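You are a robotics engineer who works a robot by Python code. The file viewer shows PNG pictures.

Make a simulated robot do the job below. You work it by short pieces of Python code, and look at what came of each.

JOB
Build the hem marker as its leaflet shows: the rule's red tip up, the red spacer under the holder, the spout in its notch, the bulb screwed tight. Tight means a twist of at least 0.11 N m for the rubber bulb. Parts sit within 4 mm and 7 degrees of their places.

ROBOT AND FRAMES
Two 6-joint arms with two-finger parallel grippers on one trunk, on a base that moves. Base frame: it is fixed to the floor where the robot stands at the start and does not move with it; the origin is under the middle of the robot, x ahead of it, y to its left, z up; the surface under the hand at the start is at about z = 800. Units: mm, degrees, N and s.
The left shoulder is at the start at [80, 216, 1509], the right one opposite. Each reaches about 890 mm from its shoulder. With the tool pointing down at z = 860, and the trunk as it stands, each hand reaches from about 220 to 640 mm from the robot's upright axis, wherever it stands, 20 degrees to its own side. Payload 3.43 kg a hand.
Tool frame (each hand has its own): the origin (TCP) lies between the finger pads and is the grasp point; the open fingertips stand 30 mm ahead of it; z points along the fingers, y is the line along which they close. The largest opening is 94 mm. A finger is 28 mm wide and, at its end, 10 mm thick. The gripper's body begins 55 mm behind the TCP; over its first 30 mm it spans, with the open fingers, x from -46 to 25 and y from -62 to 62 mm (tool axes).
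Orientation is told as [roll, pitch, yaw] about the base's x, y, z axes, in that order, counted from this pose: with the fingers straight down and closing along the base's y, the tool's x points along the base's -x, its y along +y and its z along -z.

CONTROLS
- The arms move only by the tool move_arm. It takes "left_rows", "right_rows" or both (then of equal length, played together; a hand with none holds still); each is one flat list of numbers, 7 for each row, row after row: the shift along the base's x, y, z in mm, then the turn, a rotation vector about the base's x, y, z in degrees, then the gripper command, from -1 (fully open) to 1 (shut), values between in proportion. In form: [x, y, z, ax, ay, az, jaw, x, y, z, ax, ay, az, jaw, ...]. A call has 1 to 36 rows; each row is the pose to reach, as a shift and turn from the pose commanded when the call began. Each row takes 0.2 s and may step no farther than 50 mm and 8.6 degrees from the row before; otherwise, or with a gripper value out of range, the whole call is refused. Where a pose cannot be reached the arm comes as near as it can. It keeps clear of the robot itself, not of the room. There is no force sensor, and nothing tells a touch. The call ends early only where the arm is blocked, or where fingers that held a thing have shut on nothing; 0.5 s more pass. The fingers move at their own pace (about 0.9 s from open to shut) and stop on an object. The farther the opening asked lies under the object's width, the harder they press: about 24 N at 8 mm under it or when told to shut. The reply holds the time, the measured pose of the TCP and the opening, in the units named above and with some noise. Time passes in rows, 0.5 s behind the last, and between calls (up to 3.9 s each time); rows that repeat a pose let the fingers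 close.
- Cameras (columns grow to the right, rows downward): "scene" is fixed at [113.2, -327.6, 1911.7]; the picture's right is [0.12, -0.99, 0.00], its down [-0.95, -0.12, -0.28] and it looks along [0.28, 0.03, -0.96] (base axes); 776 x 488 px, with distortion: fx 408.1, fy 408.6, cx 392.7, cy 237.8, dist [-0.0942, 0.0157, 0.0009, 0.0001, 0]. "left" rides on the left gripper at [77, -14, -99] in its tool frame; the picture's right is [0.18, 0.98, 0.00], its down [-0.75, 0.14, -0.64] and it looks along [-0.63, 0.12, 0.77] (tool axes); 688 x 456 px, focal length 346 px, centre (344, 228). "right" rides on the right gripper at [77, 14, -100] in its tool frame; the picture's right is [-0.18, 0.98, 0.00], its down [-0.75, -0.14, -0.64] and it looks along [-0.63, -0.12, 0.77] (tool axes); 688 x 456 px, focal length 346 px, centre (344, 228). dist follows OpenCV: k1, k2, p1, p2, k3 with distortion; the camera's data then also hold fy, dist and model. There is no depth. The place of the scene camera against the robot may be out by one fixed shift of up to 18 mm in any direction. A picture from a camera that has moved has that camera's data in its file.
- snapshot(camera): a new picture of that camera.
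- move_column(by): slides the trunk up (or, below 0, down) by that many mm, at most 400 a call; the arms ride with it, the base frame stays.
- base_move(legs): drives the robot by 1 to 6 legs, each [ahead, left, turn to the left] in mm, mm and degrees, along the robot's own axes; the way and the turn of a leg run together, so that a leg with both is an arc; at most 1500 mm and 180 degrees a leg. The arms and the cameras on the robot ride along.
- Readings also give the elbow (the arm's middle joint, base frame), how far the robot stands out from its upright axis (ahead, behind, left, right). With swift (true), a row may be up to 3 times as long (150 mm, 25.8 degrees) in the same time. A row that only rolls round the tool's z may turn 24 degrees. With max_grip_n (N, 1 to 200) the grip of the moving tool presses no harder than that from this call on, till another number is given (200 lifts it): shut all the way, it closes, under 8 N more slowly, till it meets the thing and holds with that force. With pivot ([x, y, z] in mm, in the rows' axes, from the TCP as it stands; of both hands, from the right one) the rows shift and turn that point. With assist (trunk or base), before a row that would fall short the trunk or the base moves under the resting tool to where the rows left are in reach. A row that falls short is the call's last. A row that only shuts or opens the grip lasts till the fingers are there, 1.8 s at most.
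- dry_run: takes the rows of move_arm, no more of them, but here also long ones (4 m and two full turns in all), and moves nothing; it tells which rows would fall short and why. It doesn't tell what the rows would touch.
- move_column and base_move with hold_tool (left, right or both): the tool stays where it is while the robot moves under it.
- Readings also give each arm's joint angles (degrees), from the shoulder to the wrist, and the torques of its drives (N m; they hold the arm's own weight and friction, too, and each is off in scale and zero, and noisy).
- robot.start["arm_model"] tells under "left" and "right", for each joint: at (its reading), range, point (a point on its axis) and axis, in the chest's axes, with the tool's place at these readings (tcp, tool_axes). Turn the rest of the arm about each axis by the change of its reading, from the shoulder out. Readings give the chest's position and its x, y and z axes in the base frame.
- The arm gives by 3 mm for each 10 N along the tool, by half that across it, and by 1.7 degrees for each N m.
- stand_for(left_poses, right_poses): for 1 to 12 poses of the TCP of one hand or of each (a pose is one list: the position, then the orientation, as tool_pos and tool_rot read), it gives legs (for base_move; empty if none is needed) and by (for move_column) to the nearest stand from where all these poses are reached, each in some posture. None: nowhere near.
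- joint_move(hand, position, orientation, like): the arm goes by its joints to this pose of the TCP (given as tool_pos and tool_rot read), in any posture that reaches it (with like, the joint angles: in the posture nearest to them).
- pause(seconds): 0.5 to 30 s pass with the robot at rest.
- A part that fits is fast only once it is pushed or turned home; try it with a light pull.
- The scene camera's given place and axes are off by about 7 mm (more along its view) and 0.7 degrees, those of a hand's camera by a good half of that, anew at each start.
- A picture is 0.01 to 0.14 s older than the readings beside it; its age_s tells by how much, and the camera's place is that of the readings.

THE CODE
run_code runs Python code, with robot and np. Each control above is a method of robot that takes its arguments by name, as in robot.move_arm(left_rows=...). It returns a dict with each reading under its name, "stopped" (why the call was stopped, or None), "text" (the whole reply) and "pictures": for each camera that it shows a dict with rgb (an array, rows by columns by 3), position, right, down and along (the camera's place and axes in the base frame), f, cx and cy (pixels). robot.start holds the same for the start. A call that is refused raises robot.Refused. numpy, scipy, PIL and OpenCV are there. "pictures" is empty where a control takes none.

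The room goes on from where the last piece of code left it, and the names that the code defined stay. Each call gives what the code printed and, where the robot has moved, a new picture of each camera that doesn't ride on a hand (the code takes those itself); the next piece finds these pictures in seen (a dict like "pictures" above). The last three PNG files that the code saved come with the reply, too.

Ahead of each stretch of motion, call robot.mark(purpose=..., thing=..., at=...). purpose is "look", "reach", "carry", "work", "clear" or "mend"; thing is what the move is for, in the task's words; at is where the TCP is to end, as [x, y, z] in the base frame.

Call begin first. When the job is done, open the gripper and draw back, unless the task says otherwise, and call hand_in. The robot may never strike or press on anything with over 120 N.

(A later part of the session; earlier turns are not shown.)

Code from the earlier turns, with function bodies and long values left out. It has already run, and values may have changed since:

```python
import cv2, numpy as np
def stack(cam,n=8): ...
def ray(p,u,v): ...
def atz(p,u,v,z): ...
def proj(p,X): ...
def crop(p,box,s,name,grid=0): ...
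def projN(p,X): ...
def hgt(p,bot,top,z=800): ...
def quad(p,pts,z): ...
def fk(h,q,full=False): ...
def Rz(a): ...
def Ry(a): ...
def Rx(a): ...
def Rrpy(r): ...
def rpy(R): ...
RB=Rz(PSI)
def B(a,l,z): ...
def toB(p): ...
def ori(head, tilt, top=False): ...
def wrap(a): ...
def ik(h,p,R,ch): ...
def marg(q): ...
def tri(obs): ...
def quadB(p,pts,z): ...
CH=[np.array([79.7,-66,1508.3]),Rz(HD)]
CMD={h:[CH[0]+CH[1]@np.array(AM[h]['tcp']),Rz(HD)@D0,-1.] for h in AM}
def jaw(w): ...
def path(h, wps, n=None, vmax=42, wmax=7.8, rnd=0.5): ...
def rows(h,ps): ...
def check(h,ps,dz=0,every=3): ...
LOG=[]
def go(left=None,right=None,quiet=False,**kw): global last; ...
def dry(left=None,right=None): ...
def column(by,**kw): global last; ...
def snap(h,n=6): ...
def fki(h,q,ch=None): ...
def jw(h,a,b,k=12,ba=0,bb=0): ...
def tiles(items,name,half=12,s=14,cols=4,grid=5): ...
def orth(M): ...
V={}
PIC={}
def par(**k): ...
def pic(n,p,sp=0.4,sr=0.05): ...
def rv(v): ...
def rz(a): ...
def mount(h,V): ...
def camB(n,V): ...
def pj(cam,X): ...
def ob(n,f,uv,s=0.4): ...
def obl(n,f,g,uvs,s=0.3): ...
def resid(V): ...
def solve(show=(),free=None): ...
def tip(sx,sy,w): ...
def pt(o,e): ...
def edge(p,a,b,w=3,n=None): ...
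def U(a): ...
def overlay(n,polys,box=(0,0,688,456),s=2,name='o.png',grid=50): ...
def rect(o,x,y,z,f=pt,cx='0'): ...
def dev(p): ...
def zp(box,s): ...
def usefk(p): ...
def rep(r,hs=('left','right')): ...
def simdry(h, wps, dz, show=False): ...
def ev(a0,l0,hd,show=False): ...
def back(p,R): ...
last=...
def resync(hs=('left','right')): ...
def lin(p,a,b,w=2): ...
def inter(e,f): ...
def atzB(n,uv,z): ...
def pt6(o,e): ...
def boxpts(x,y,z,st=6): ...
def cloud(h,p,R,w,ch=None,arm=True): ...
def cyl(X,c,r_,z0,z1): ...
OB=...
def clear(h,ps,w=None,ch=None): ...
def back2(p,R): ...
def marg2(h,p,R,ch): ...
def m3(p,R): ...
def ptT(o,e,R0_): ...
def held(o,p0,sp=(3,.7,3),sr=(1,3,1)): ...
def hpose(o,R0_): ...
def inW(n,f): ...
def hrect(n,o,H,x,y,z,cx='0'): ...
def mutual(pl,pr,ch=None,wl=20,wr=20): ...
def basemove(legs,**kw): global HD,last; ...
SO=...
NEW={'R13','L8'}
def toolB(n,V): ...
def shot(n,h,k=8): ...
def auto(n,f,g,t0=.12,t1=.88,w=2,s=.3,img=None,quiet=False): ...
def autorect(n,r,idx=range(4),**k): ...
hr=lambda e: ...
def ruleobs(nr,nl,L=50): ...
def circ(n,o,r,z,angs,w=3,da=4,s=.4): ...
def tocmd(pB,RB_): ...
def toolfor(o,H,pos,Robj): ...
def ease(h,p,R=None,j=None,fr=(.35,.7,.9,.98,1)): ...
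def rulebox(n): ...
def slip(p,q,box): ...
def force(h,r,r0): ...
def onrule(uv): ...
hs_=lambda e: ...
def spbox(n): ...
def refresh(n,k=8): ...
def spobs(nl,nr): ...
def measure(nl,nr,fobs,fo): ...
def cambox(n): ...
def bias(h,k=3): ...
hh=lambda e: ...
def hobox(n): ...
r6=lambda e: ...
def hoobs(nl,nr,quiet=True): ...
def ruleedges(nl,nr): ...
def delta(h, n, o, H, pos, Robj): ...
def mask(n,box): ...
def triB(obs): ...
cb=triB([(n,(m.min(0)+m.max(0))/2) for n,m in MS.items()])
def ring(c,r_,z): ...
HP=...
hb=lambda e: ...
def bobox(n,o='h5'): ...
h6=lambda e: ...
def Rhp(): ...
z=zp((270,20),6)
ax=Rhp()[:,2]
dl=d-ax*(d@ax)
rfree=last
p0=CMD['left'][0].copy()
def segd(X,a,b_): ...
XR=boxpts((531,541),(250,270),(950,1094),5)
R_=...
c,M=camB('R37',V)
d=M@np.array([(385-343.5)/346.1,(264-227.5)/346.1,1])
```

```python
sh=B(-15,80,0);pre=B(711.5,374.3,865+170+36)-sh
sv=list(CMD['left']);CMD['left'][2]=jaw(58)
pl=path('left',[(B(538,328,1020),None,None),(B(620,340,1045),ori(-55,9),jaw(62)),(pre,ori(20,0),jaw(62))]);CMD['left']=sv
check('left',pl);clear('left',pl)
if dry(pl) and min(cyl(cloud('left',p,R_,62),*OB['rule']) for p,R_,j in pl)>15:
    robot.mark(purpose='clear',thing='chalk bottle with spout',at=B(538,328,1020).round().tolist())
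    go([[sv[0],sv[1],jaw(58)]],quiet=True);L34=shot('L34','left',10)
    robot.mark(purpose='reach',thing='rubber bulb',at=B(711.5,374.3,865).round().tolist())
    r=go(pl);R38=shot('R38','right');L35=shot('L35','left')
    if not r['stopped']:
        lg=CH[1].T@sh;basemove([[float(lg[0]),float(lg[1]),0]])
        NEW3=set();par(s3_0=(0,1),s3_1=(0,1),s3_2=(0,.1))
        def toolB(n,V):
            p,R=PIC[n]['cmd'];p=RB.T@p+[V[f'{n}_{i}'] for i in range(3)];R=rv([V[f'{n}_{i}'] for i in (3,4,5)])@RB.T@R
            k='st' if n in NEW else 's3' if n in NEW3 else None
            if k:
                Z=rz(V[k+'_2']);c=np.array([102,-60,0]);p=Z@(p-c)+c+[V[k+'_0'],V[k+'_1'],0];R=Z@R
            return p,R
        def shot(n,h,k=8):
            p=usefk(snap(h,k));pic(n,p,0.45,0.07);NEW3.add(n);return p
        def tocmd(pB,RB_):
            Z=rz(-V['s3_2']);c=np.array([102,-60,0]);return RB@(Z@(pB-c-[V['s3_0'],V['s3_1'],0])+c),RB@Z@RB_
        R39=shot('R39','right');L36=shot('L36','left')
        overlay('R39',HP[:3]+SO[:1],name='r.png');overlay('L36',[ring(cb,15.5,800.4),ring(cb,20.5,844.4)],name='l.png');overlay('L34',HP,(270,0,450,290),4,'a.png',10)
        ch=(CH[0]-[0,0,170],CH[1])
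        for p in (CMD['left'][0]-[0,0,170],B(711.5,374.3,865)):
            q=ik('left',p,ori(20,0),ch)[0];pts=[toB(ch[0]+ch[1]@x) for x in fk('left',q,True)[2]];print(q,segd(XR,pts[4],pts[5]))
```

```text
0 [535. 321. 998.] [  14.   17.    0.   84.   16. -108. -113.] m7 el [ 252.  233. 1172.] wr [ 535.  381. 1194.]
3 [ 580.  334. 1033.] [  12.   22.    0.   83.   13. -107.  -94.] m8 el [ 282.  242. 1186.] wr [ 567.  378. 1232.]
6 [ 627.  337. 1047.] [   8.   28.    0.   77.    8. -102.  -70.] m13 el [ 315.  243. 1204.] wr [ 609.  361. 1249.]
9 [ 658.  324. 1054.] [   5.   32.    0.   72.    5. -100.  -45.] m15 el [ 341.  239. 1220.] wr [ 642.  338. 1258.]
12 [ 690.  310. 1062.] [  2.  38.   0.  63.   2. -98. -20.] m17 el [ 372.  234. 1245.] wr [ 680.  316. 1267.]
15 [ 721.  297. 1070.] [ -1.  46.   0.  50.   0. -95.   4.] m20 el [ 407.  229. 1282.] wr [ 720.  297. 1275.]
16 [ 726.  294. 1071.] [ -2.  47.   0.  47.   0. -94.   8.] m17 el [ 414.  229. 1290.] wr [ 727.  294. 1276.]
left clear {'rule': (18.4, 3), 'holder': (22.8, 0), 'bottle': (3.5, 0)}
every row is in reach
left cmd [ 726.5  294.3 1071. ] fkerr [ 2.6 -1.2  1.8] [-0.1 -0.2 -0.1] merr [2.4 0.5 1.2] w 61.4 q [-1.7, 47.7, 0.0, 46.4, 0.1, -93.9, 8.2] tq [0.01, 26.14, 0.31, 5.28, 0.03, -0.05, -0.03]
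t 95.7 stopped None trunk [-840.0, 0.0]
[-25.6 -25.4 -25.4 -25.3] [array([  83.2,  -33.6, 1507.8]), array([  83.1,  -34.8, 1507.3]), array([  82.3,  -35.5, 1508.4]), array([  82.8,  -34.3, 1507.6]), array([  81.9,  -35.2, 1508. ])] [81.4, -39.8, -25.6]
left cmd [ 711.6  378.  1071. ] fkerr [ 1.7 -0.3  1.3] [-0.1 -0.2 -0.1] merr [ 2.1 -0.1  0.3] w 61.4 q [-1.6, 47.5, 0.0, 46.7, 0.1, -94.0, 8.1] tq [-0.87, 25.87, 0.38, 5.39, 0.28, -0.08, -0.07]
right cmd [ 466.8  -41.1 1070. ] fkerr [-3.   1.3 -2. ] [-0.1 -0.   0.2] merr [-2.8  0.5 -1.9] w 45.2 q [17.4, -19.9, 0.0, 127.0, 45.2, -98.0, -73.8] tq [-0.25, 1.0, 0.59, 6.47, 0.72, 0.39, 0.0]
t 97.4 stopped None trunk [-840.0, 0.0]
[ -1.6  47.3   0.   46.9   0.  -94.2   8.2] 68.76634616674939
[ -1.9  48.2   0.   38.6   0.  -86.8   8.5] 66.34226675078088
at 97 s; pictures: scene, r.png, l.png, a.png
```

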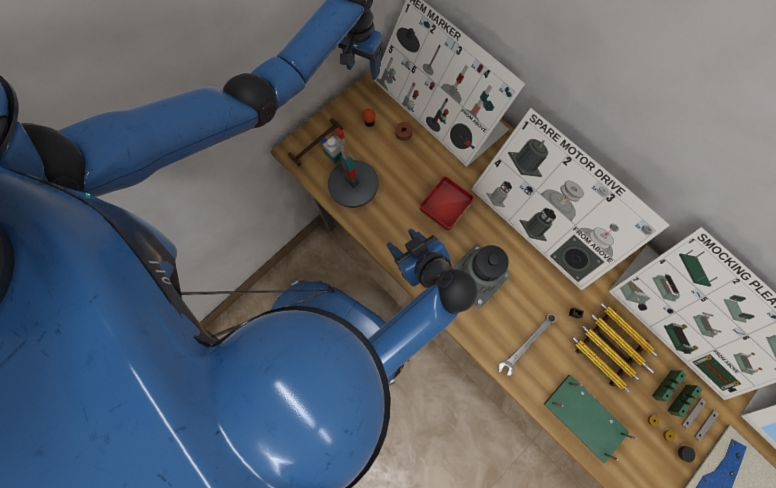

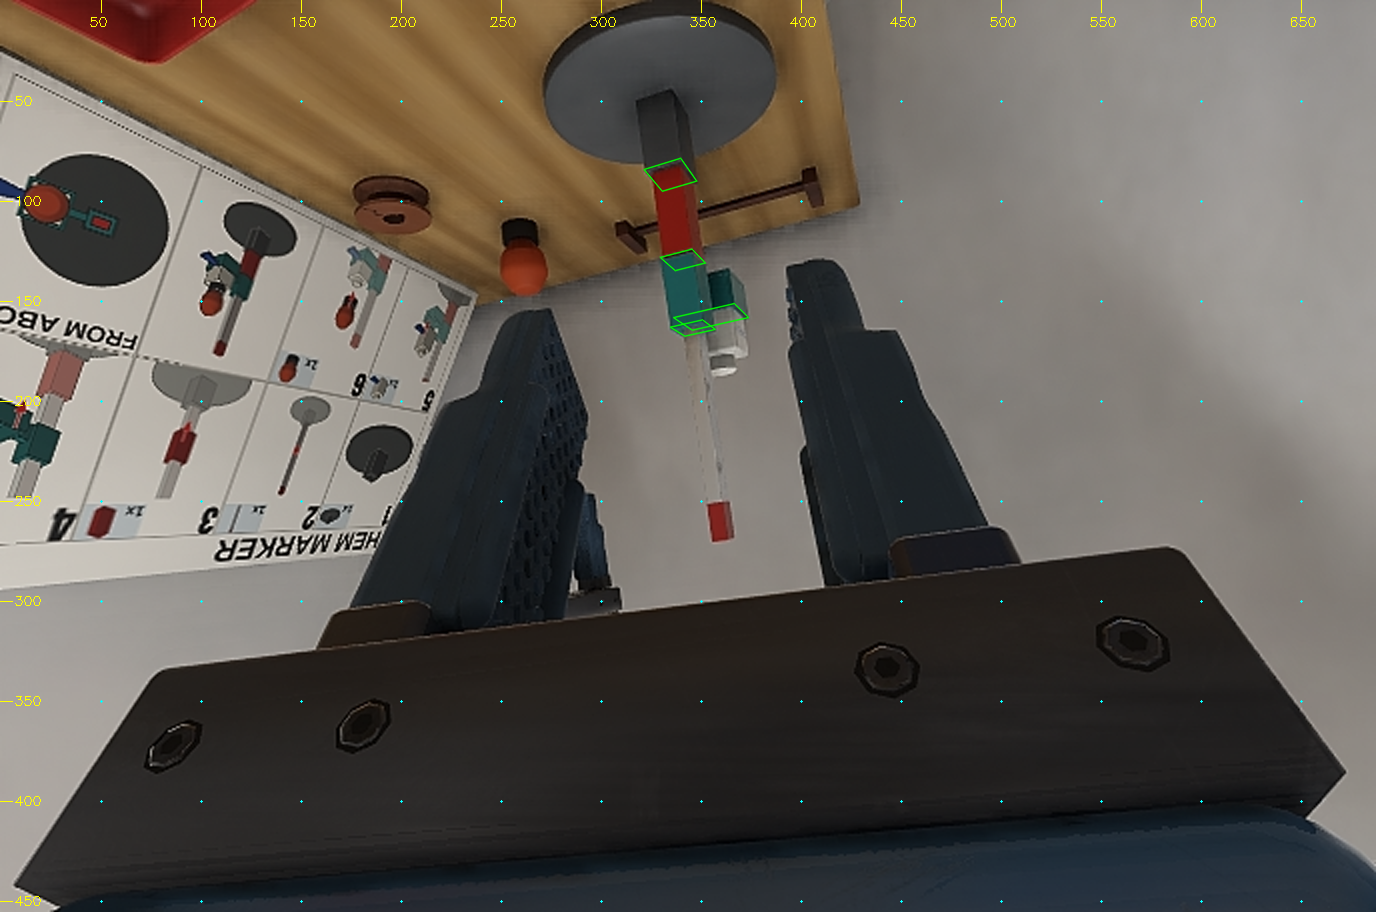

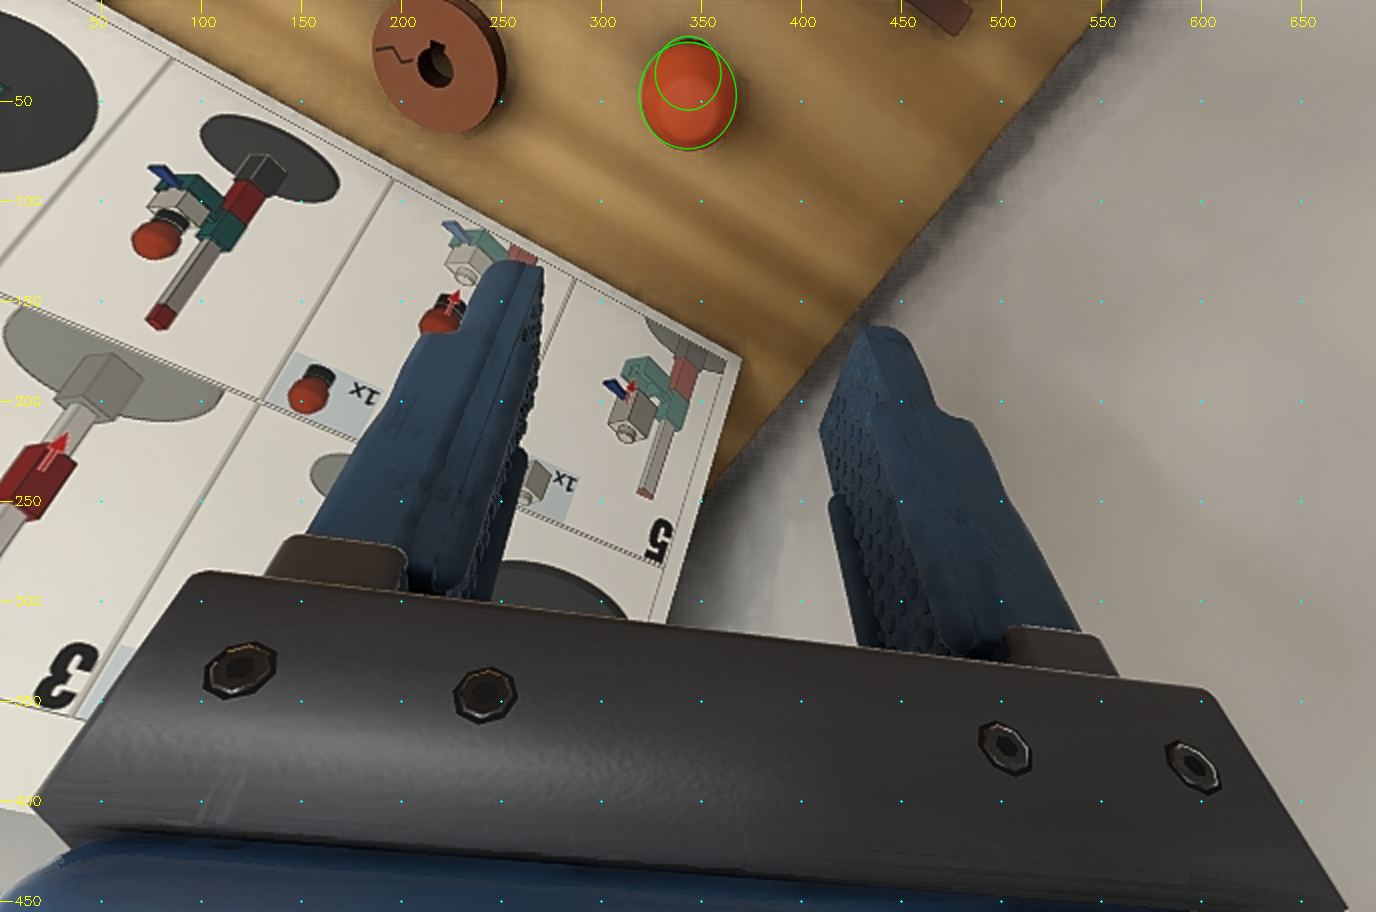

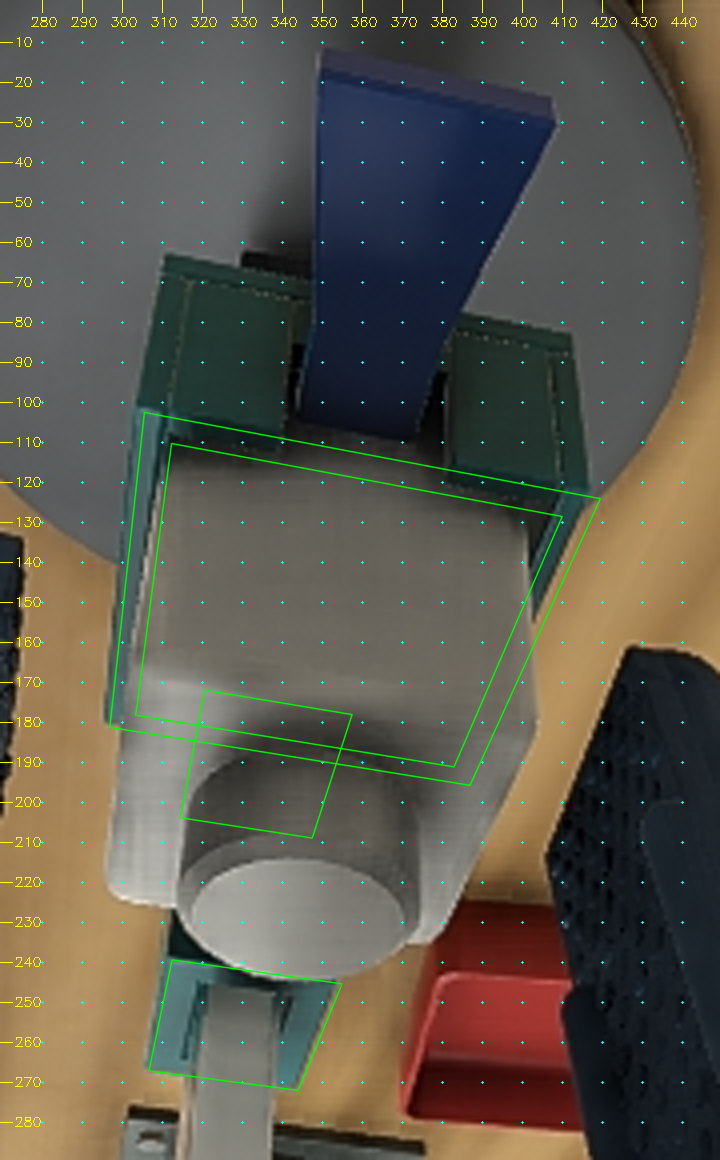

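```python
import inspect
print({h:(toB(CMD[h][0]).round(1),CMD[h][2]) for h in CMD})
print(last['text'])
```

```text
{'left': (array([ 711.6,  378. , 1071. ]), -0.31914893617021267), 'right': (array([ 466.8,  -41.1, 1070. ]), 0.04255319148936165)}
t: 97.4
left_tool_pos: [793.0, -152.7, 1071.3]
left_tool_rot: [-0.3, -0.1, -18.9]
left_gripper_width: 61.4
left_joint angles: [-1.6, 47.5, 0.0, 46.7, 0.1, -94.0, 8.1]
left_joint torques: [-0.87, 25.87, 0.38, 5.39, 0.28, -0.08, -0.07]
left_elbow: [503.8, -10.3, 1288.8]
right_tool_pos: [336.1, -322.4, 1068.1]
right_tool_rot: [-0.1, -44.7, 41.5]
right_gripper_width: 45.2
right_joint angles: [17.4, -19.9, 0.0, 127.0, 45.2, -98.0, -73.8]
right_joint torques: [-0.25, 1.0, 0.59, 6.47, 0.72, 0.39, 0.0]
right_elbow: [-7.0, -207.8, 1152.6]
trunk travel left (down, up): [-840.0, 0.0]
robot x, y, heading: [81.4, -39.8, -25.6]
stands out: [740.0, 410.0, 353.0, 366.0]
chest position: [83.2, -33.6, 1507.8]
chest axes: [[0.9036, -0.4284, -0.0004], [0.4284, 0.9036, -0.0042], [0.0022, 0.0036, 1.0]]
at 97 s; pictures: none, as the robot has not moved
```

```python
S40=stack('scene',8)
crop(S40,(0,0,776,488),2,'s.png',50)
shot('R40','right'); crop(PIC['R40'],(0,0,688,456),2,'r.png',50)
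shot('L37','left'); crop(PIC['L37'],(0,0,688,456),2,'l.png',50)
print(OB)
```

```text
{'motor': ((611, -191), 58, 800, 988), 'socket': ((535.5, 254.3), 21, 800, 860), 'disc': ((535.5, 254.3), 75, 800, 812), 'rule': ((536, 260), 10.5, 800, 1094), 'black': ((np.float64(718.4020464147582), np.float64(-447.92706134433524)), 16.5, 800, np.float64(830.203801890854)), 'holder': ((535, 308), 32, 915, 942), 'bottle': ((535, 310), 25, 915, 981)}
at 97 s; pictures: s.png, r.png, l.png
```

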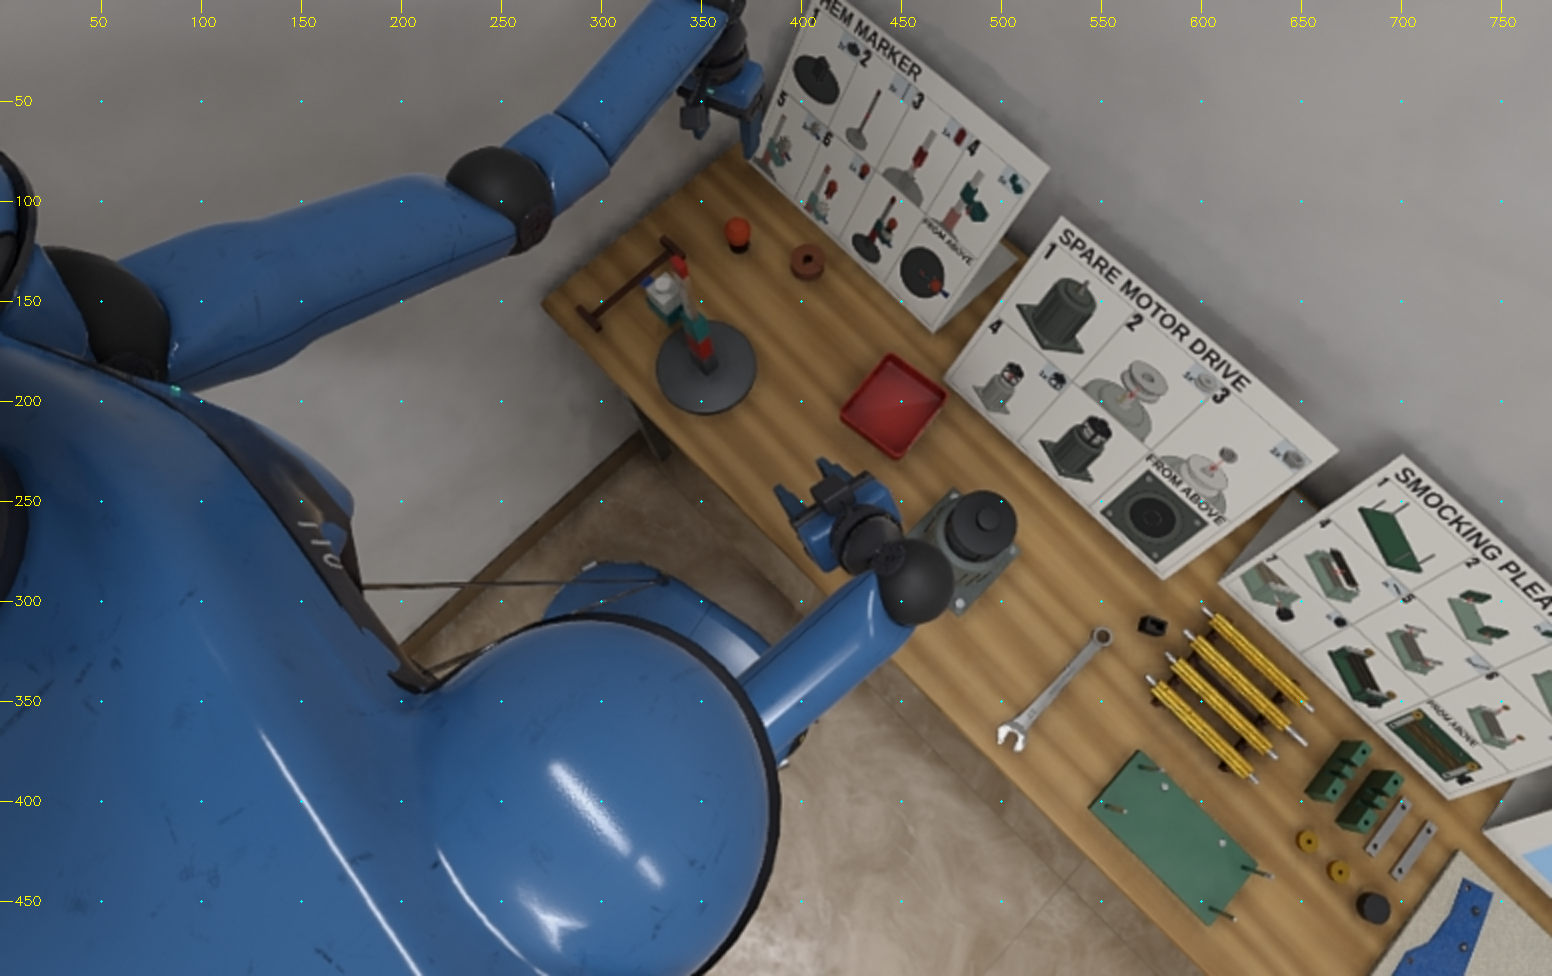

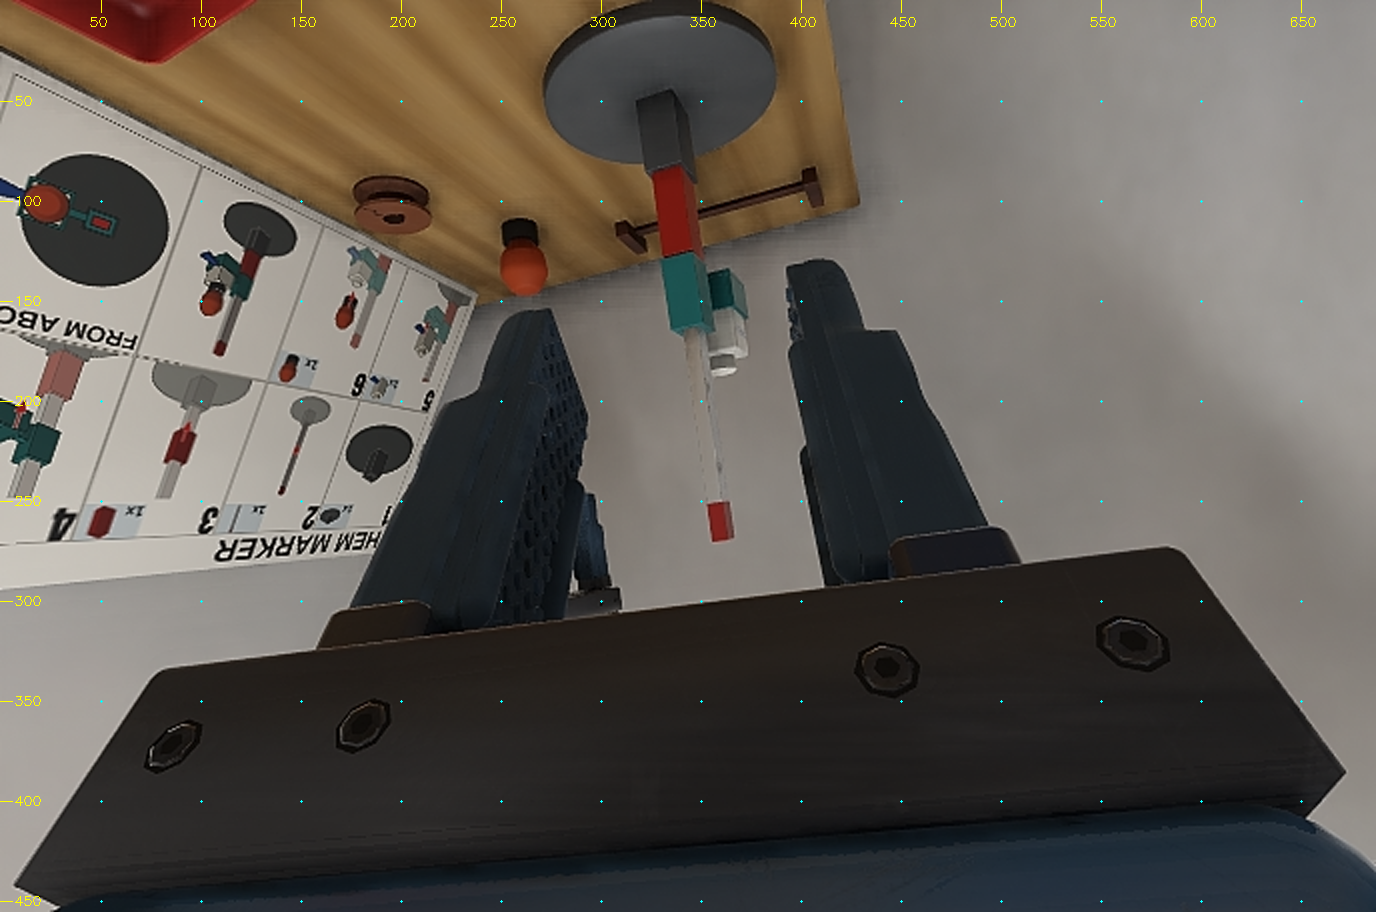

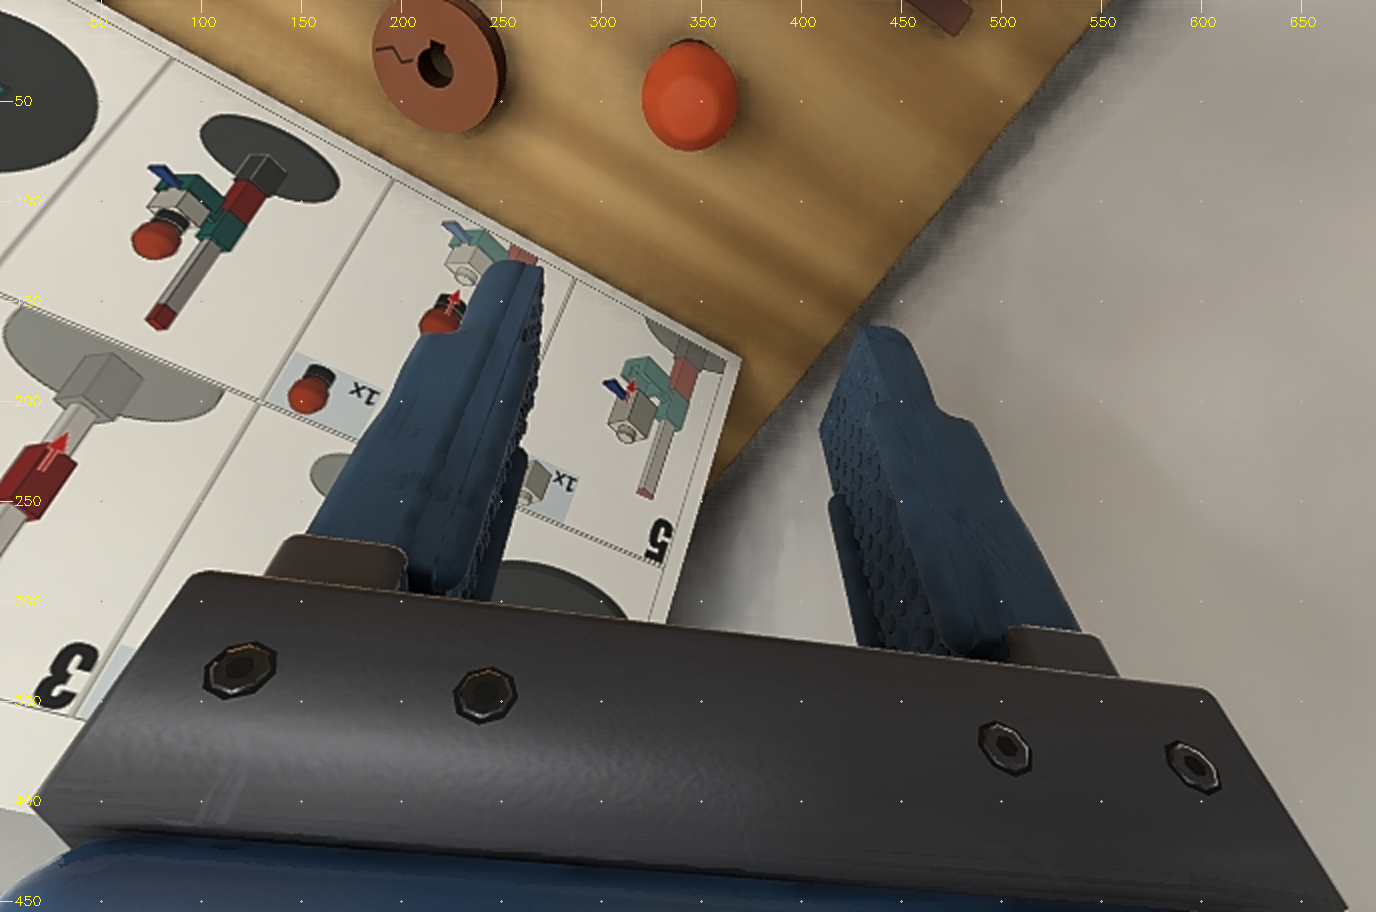

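```python
ch2=(CH[0]+[0,0,-170],CH[1])
ps=[[B(711.6,378,901),ori(20,0),jaw(62)],[B(711.5,374.3,865),ori(20,0),jaw(62)]]
clear('left',ps,ch=ch2)
check('left',ps,dz=-170,every=1)
clear('right',[[CMD['right'][0]+[0,0,-170],CMD['right'][1],CMD['right'][2]]],ch=ch2)
crop(PIC['L37'],(50,40,290,220),6,'l.png',0)
print(cb)
```

```text
left clear {'rule': (31.1, 1), 'holder': (57.4, 1), 'bottle': (55.9, 1), 'table': (33.5, 1)}
0 [712. 378. 901.] [ -2.  47.   0.  47.   0. -94.   8.] m17 el [ 399.  313. 1120.] wr [ 712.  378. 1106.]
1 [711. 374. 865.] [ -2.  48.   0.  39.   0. -87.   9.] m9 el [ 403.  312. 1125.] wr [ 712.  374. 1070.]
right clear {}
[711.7 374.5 839.5]
at 97 s; pictures: l.png
```

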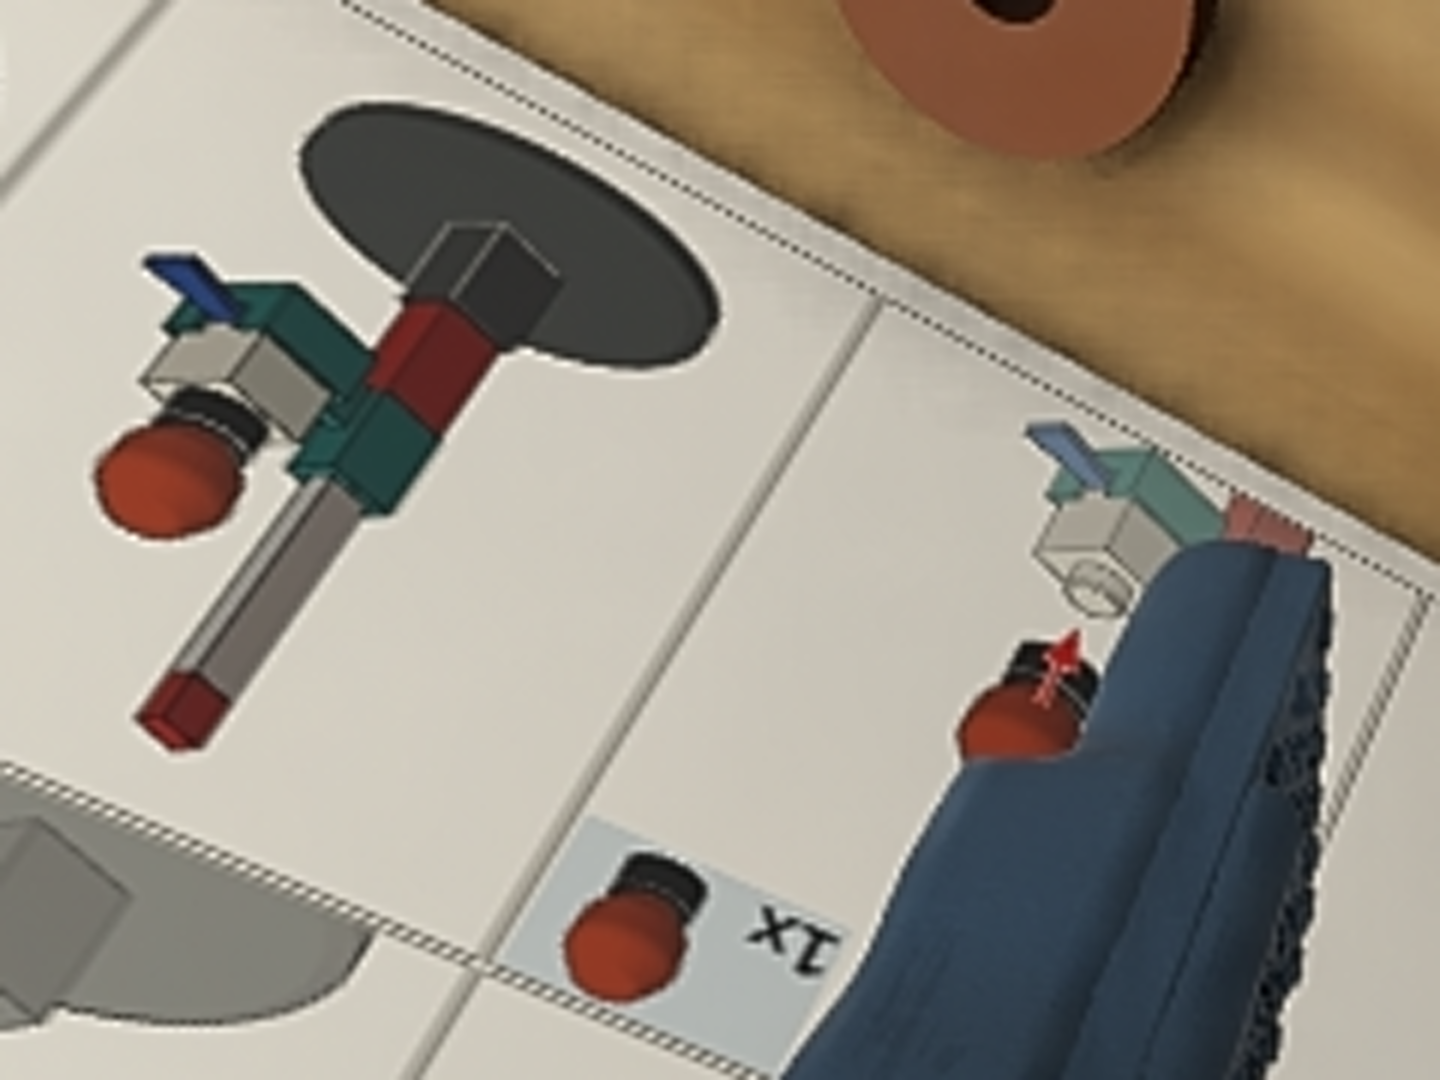

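```python
robot.mark(purpose='reach',thing='rubber bulb',at=[float(x) for x in B(711.5,374.3,865)])
column(-170)
shot('L38','left'); shot('R41','right')
c0=(711.5,374.3)
overlay('L38',[ring(c0,15.5,800.4),ring(c0,15.5,817.4),ring(c0,20.5,844.4)],(200,0,500,260),4,'l.png',50)
crop(PIC['R41'],(0,0,688,456),2,'r.png',50)
```

```text
left cmd [711.6 378.  901. ] fkerr [ 2.1 -0.2  1.8] [-0.1 -0.2 -0.1] merr [ 2.7 -3.9  1.2] w 61.4 q [-1.6, 47.6, 0.0, 46.6, 0.1, -94.0, 8.1] tq [0.34, 25.73, 0.43, 5.21, 0.11, -0.02, -0.03]
right cmd [466.8 -41.1 900. ] fkerr [-3.   0.9 -1.5] [-0.1 -0.1  0.2] merr [-2.4 -2.6 -1.6] w 45.2 q [17.5, -19.9, 0.0, 127.1, 45.2, -98.1, -73.9] tq [0.05, 0.8, 0.43, 6.05, 0.8, 0.4, -0.04]
t 100.0 stopped None trunk [-670.0, 170.0]
at 100 s; pictures: scene, l.png, r.png
```

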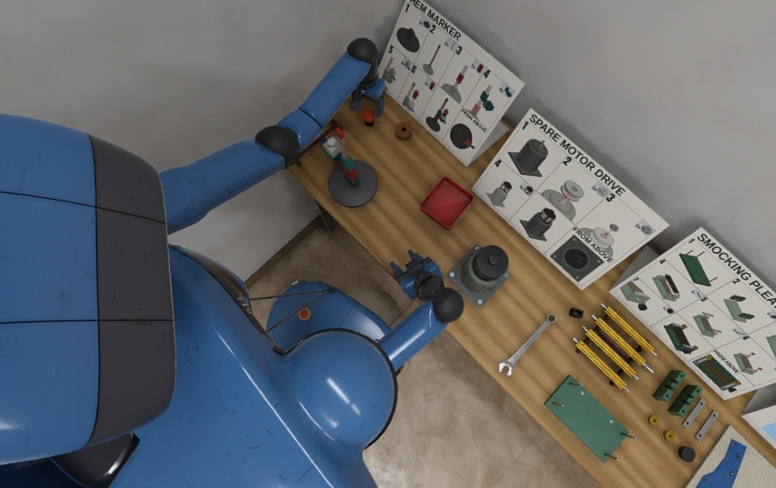

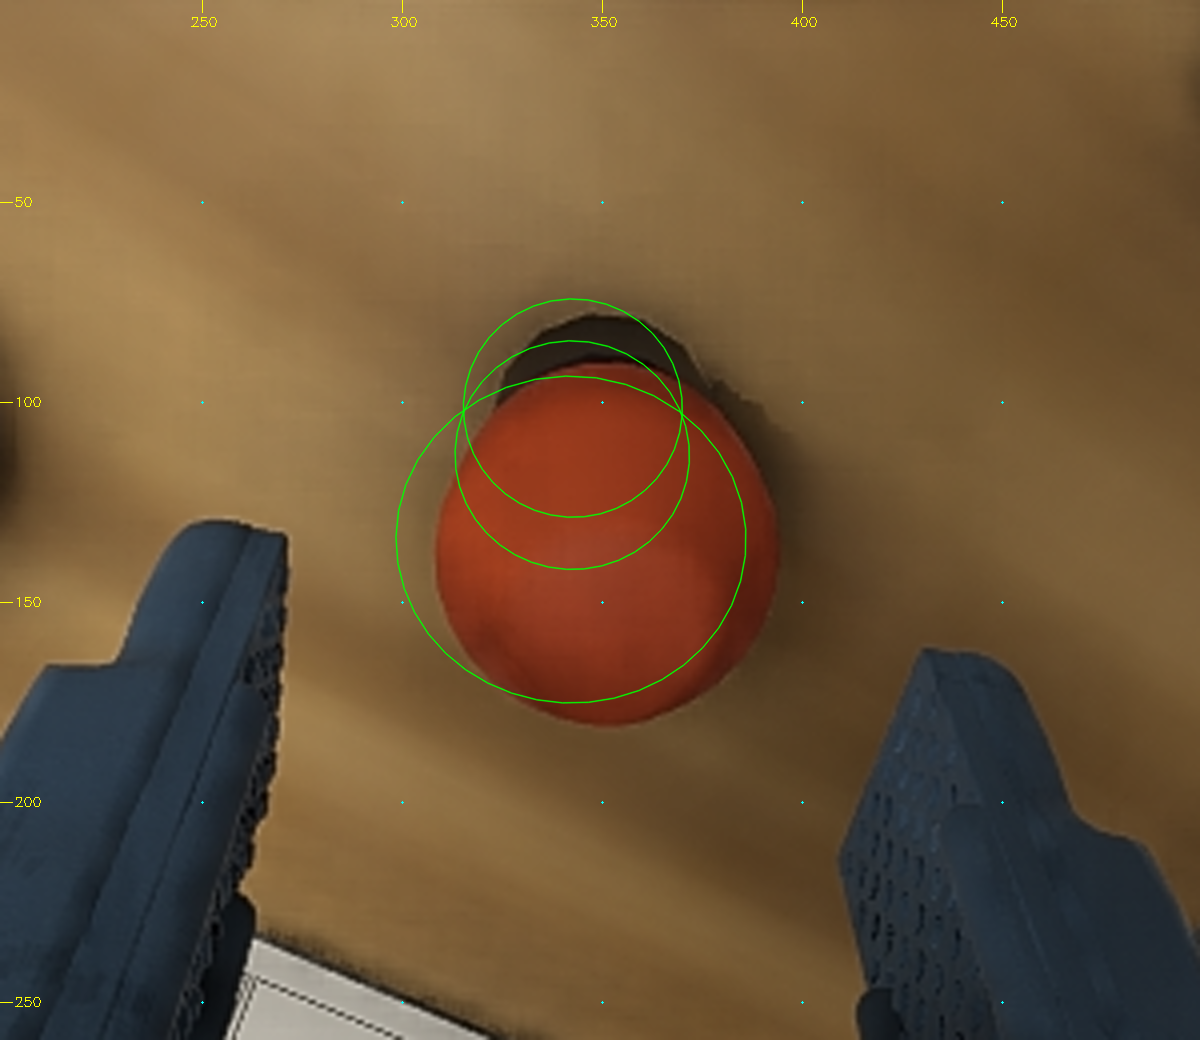

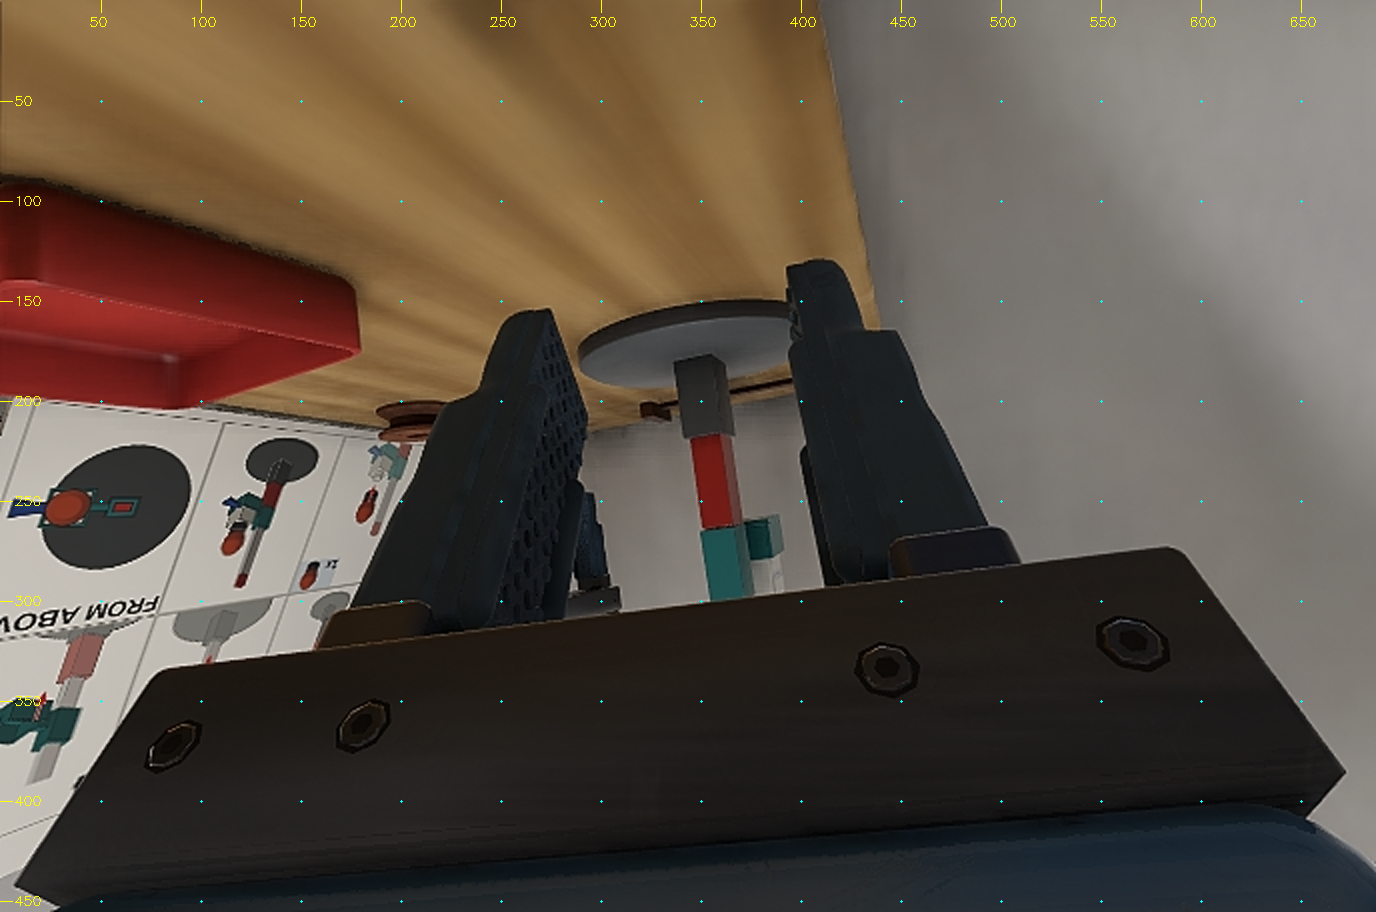

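```python
print(CH)
rs=[robot.snapshot(camera='left') for i in range(12)]
print(rs[0].keys())
for k in ['left_tool_pos','chest position','robot x, y, heading','right_tool_pos']:
    if k in rs[0]: print(k,np.mean([r[k] for r in rs],0),np.std([r[k] for r in rs],0))
print(toolB('L38',V),toolB('L37',V),toolB('L36',V))
```

```text
[array([  82.6,  -34.7, 1338.3]), array([[ 0.9,  0.4,  0. ],
       [-0.4,  0.9, -0. ],
       [-0. ,  0. ,  1. ]])]
dict_keys(['stopped', 'text', 'taken', 'pictures'])
(array([713.7, 377.8, 902.8]), array([[-0.9, -0.3,  0. ],
       [-0.3,  0.9, -0. ],
       [-0. , -0. , -1. ]])) (array([ 713.3,  377.7, 1072.3]), array([[-0.9, -0.3,  0. ],
       [-0.3,  0.9, -0. ],
       [-0. , -0. , -1. ]])) (array([ 713.3,  377.7, 1072.3]), array([[-0.9, -0.3,  0. ],
       [-0.3,  0.9, -0. ],
       [-0. , -0. , -1. ]]))
at 100 s; pictures: none, as the robot has not moved
```

```python
from scipy.optimize import least_squares
from scipy.spatial import ConvexHull
def redcontour(n,seed,th=0.5):
    a=PIC[n]['rgb'].astype(np.float32); s=4
    f=cv2.resize((a[...,0]-1.6*a[...,1])/(a[...,0]+10),None,fx=s,fy=s,interpolation=cv2.INTER_CUBIC)
    m=(f>0.14).astype(np.uint8); k,l=cv2.connectedComponents(m); m=(l==l[int(seed[1]*s),int(seed[0]*s)]).astype(np.uint8)
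    c=max(cv2.findContours(m,cv2.RETR_EXTERNAL,cv2.CHAIN_APPROX_NONE)[0],key=len)[:,0].astype(float)
    return ((c+.5)/s-.5)[::max(1,len(c)//60)]
def sil(n,c,prof,ax=(0,0)):
    cam=camB(n,V);A=np.linspace(0,2*np.pi,48,endpoint=False)
    X=np.vstack([np.c_[c[0]+ax[0]*z+r*np.cos(A),c[1]+ax[1]*z+r*np.sin(A),c[2]+z-ax[0]*r*np.cos(A)-ax[1]*r*np.sin(A)] for r,z in prof])
    Y=(X-cam[0])@cam[1];return ConvexHull(Y[:,:2]/Y[:,2:]*346.1+[343.5,227.5])
def sd(H,P_): return (P_@H.equations[:,:2].T+H.equations[:,2]).max(1)
C38=redcontour('L38',(350,135));C37=redcontour('L37',(345,50));C40=redcontour('R40',(262,135));C40=C40[C40[:,1]>124]
def res(x):
    prof=[(x[4],19),(x[5],x[6]),(x[7],x[8]),(x[9],x[10]),(x[11],x[12])]
    return np.r_[sd(sil('L38',(x[0],x[1],800.4),prof),C38),sd(sil('L37',(x[0]+x[13],x[1]+x[14],800.4),prof),C37),sd(sil('R40',(x[2],x[3],800.4),prof),C40),(x[2:4]-x[:2])/3,(x[4:13]-x0[4:13])/3,x[13:]/3]
x0=np.array([713,378,713,378,12,19,33,20.5,44,17,55,9,62,0,0.])
s=least_squares(res,x0);print(s.x.round(2),np.sqrt((s.fun**2).mean()))
x=s.x;PROF=[(x[4],19),(x[5],x[6]),(x[7],x[8]),(x[9],x[10]),(x[11],x[12])]
overlay('L38',[ring(x[:2],15.5,800.4)]+[ring(x[:2],r,800.4+z) for r,z in PROF],(270,50,430,200),6,'l.png',50)
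overlay('R40',[ring(x[2:4],15.5,800.4)]+[ring(x[2:4],r,800.4+z) for r,z in PROF]+[ring((536.2,254.2),2,862),ring((534.5,310.5),10,979.8),ring((536,260),5,1094)],(230,30,400,290),4,'r.png',50)
```

```text
[710.3 378.6 713.4 377.   12.1  18.9  30.   20.2  45.8  16.7  53.2  11.6
  60.3   1.2  -3. ] 0.3366405905192566
at 100 s; pictures: l.png, r.png
```

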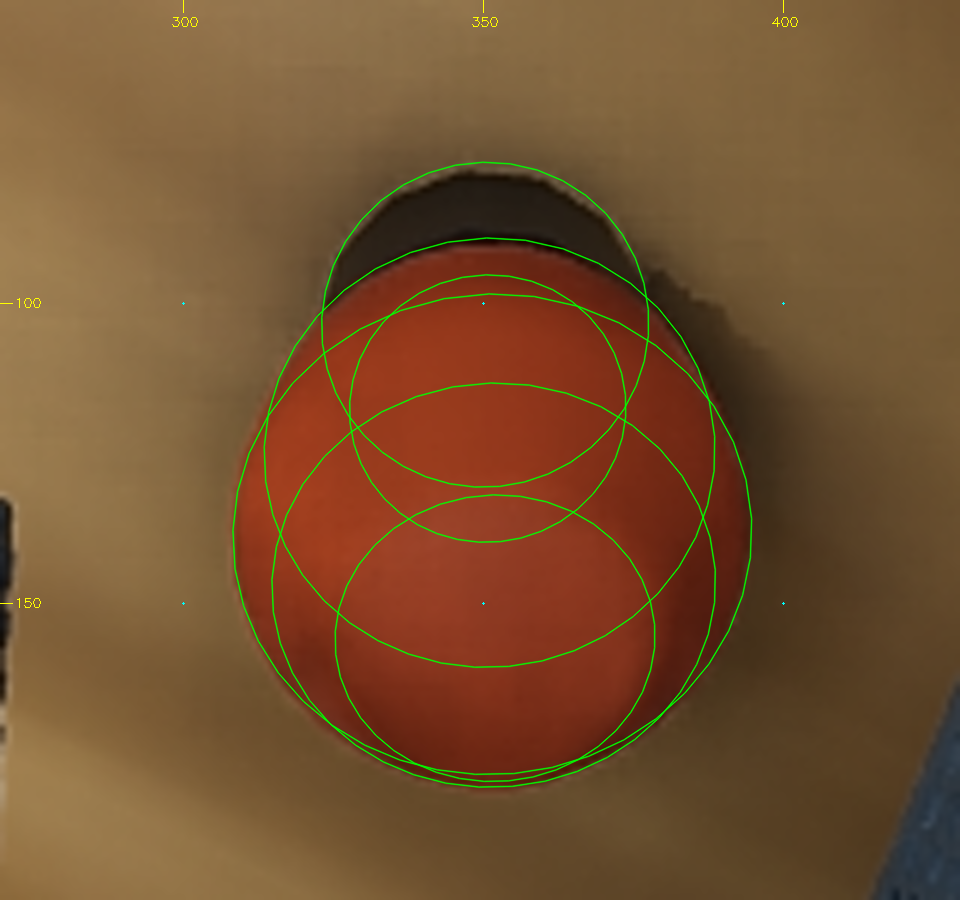

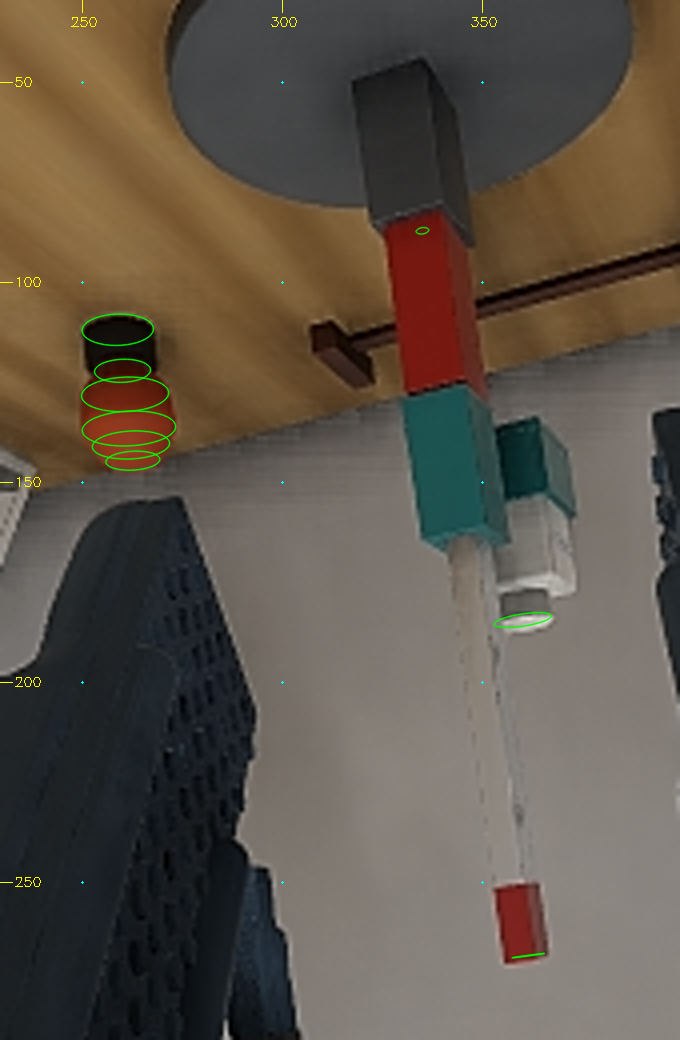

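```python
print(toB(np.array(last['chest position'])-CH[0]),last['robot x, y, heading'])
dsh=B(0.6,-3.6,0)
CH[0]=CH[0]+dsh
for h in CMD: CMD[h][0]=CMD[h][0]+dsh
for n in ('L38','R41'): usefk(PIC[n])
LOG[-1]=(LOG[-1][0],{h:list(CMD[h]) for h in CMD})
tgt=B(710.6,375.0,865.5)
robot.mark(purpose='reach',thing='rubber bulb',at=[float(x) for x in tgt])
ps=ease('left',tgt-bias('left',1),ori(20,0),jaw(54),fr=(.3,.65,.9,1))
go(left=ps,max_grip_n=200)
shot('L39','left')
c0=(710.9,375.0)
overlay('L39',[ring(c0,15.3,800.4)]+[ring(c0,r,800.4+z) for r,z in PROF],(200,50,500,320),4,'l.png',50)
```

```text
[-0.1 -3.9  0.2] [81.4, -39.9, -25.6]
left cmd [708.5 375.2 863.7] fkerr [ 2.4 -0.6  2.4] [-0.1 -0.1 -0.2] merr [ 2.9 -0.8  1.3] w 55.5 q [-1.5, 47.9, 0.0, 39.4, 0.1, -87.2, 7.9] tq [0.2, 25.89, 0.42, 5.09, 0.11, -0.04, -0.02]
t 101.3 stopped None trunk [-670.0, 170.0]
at 101 s; pictures: scene, l.png
```

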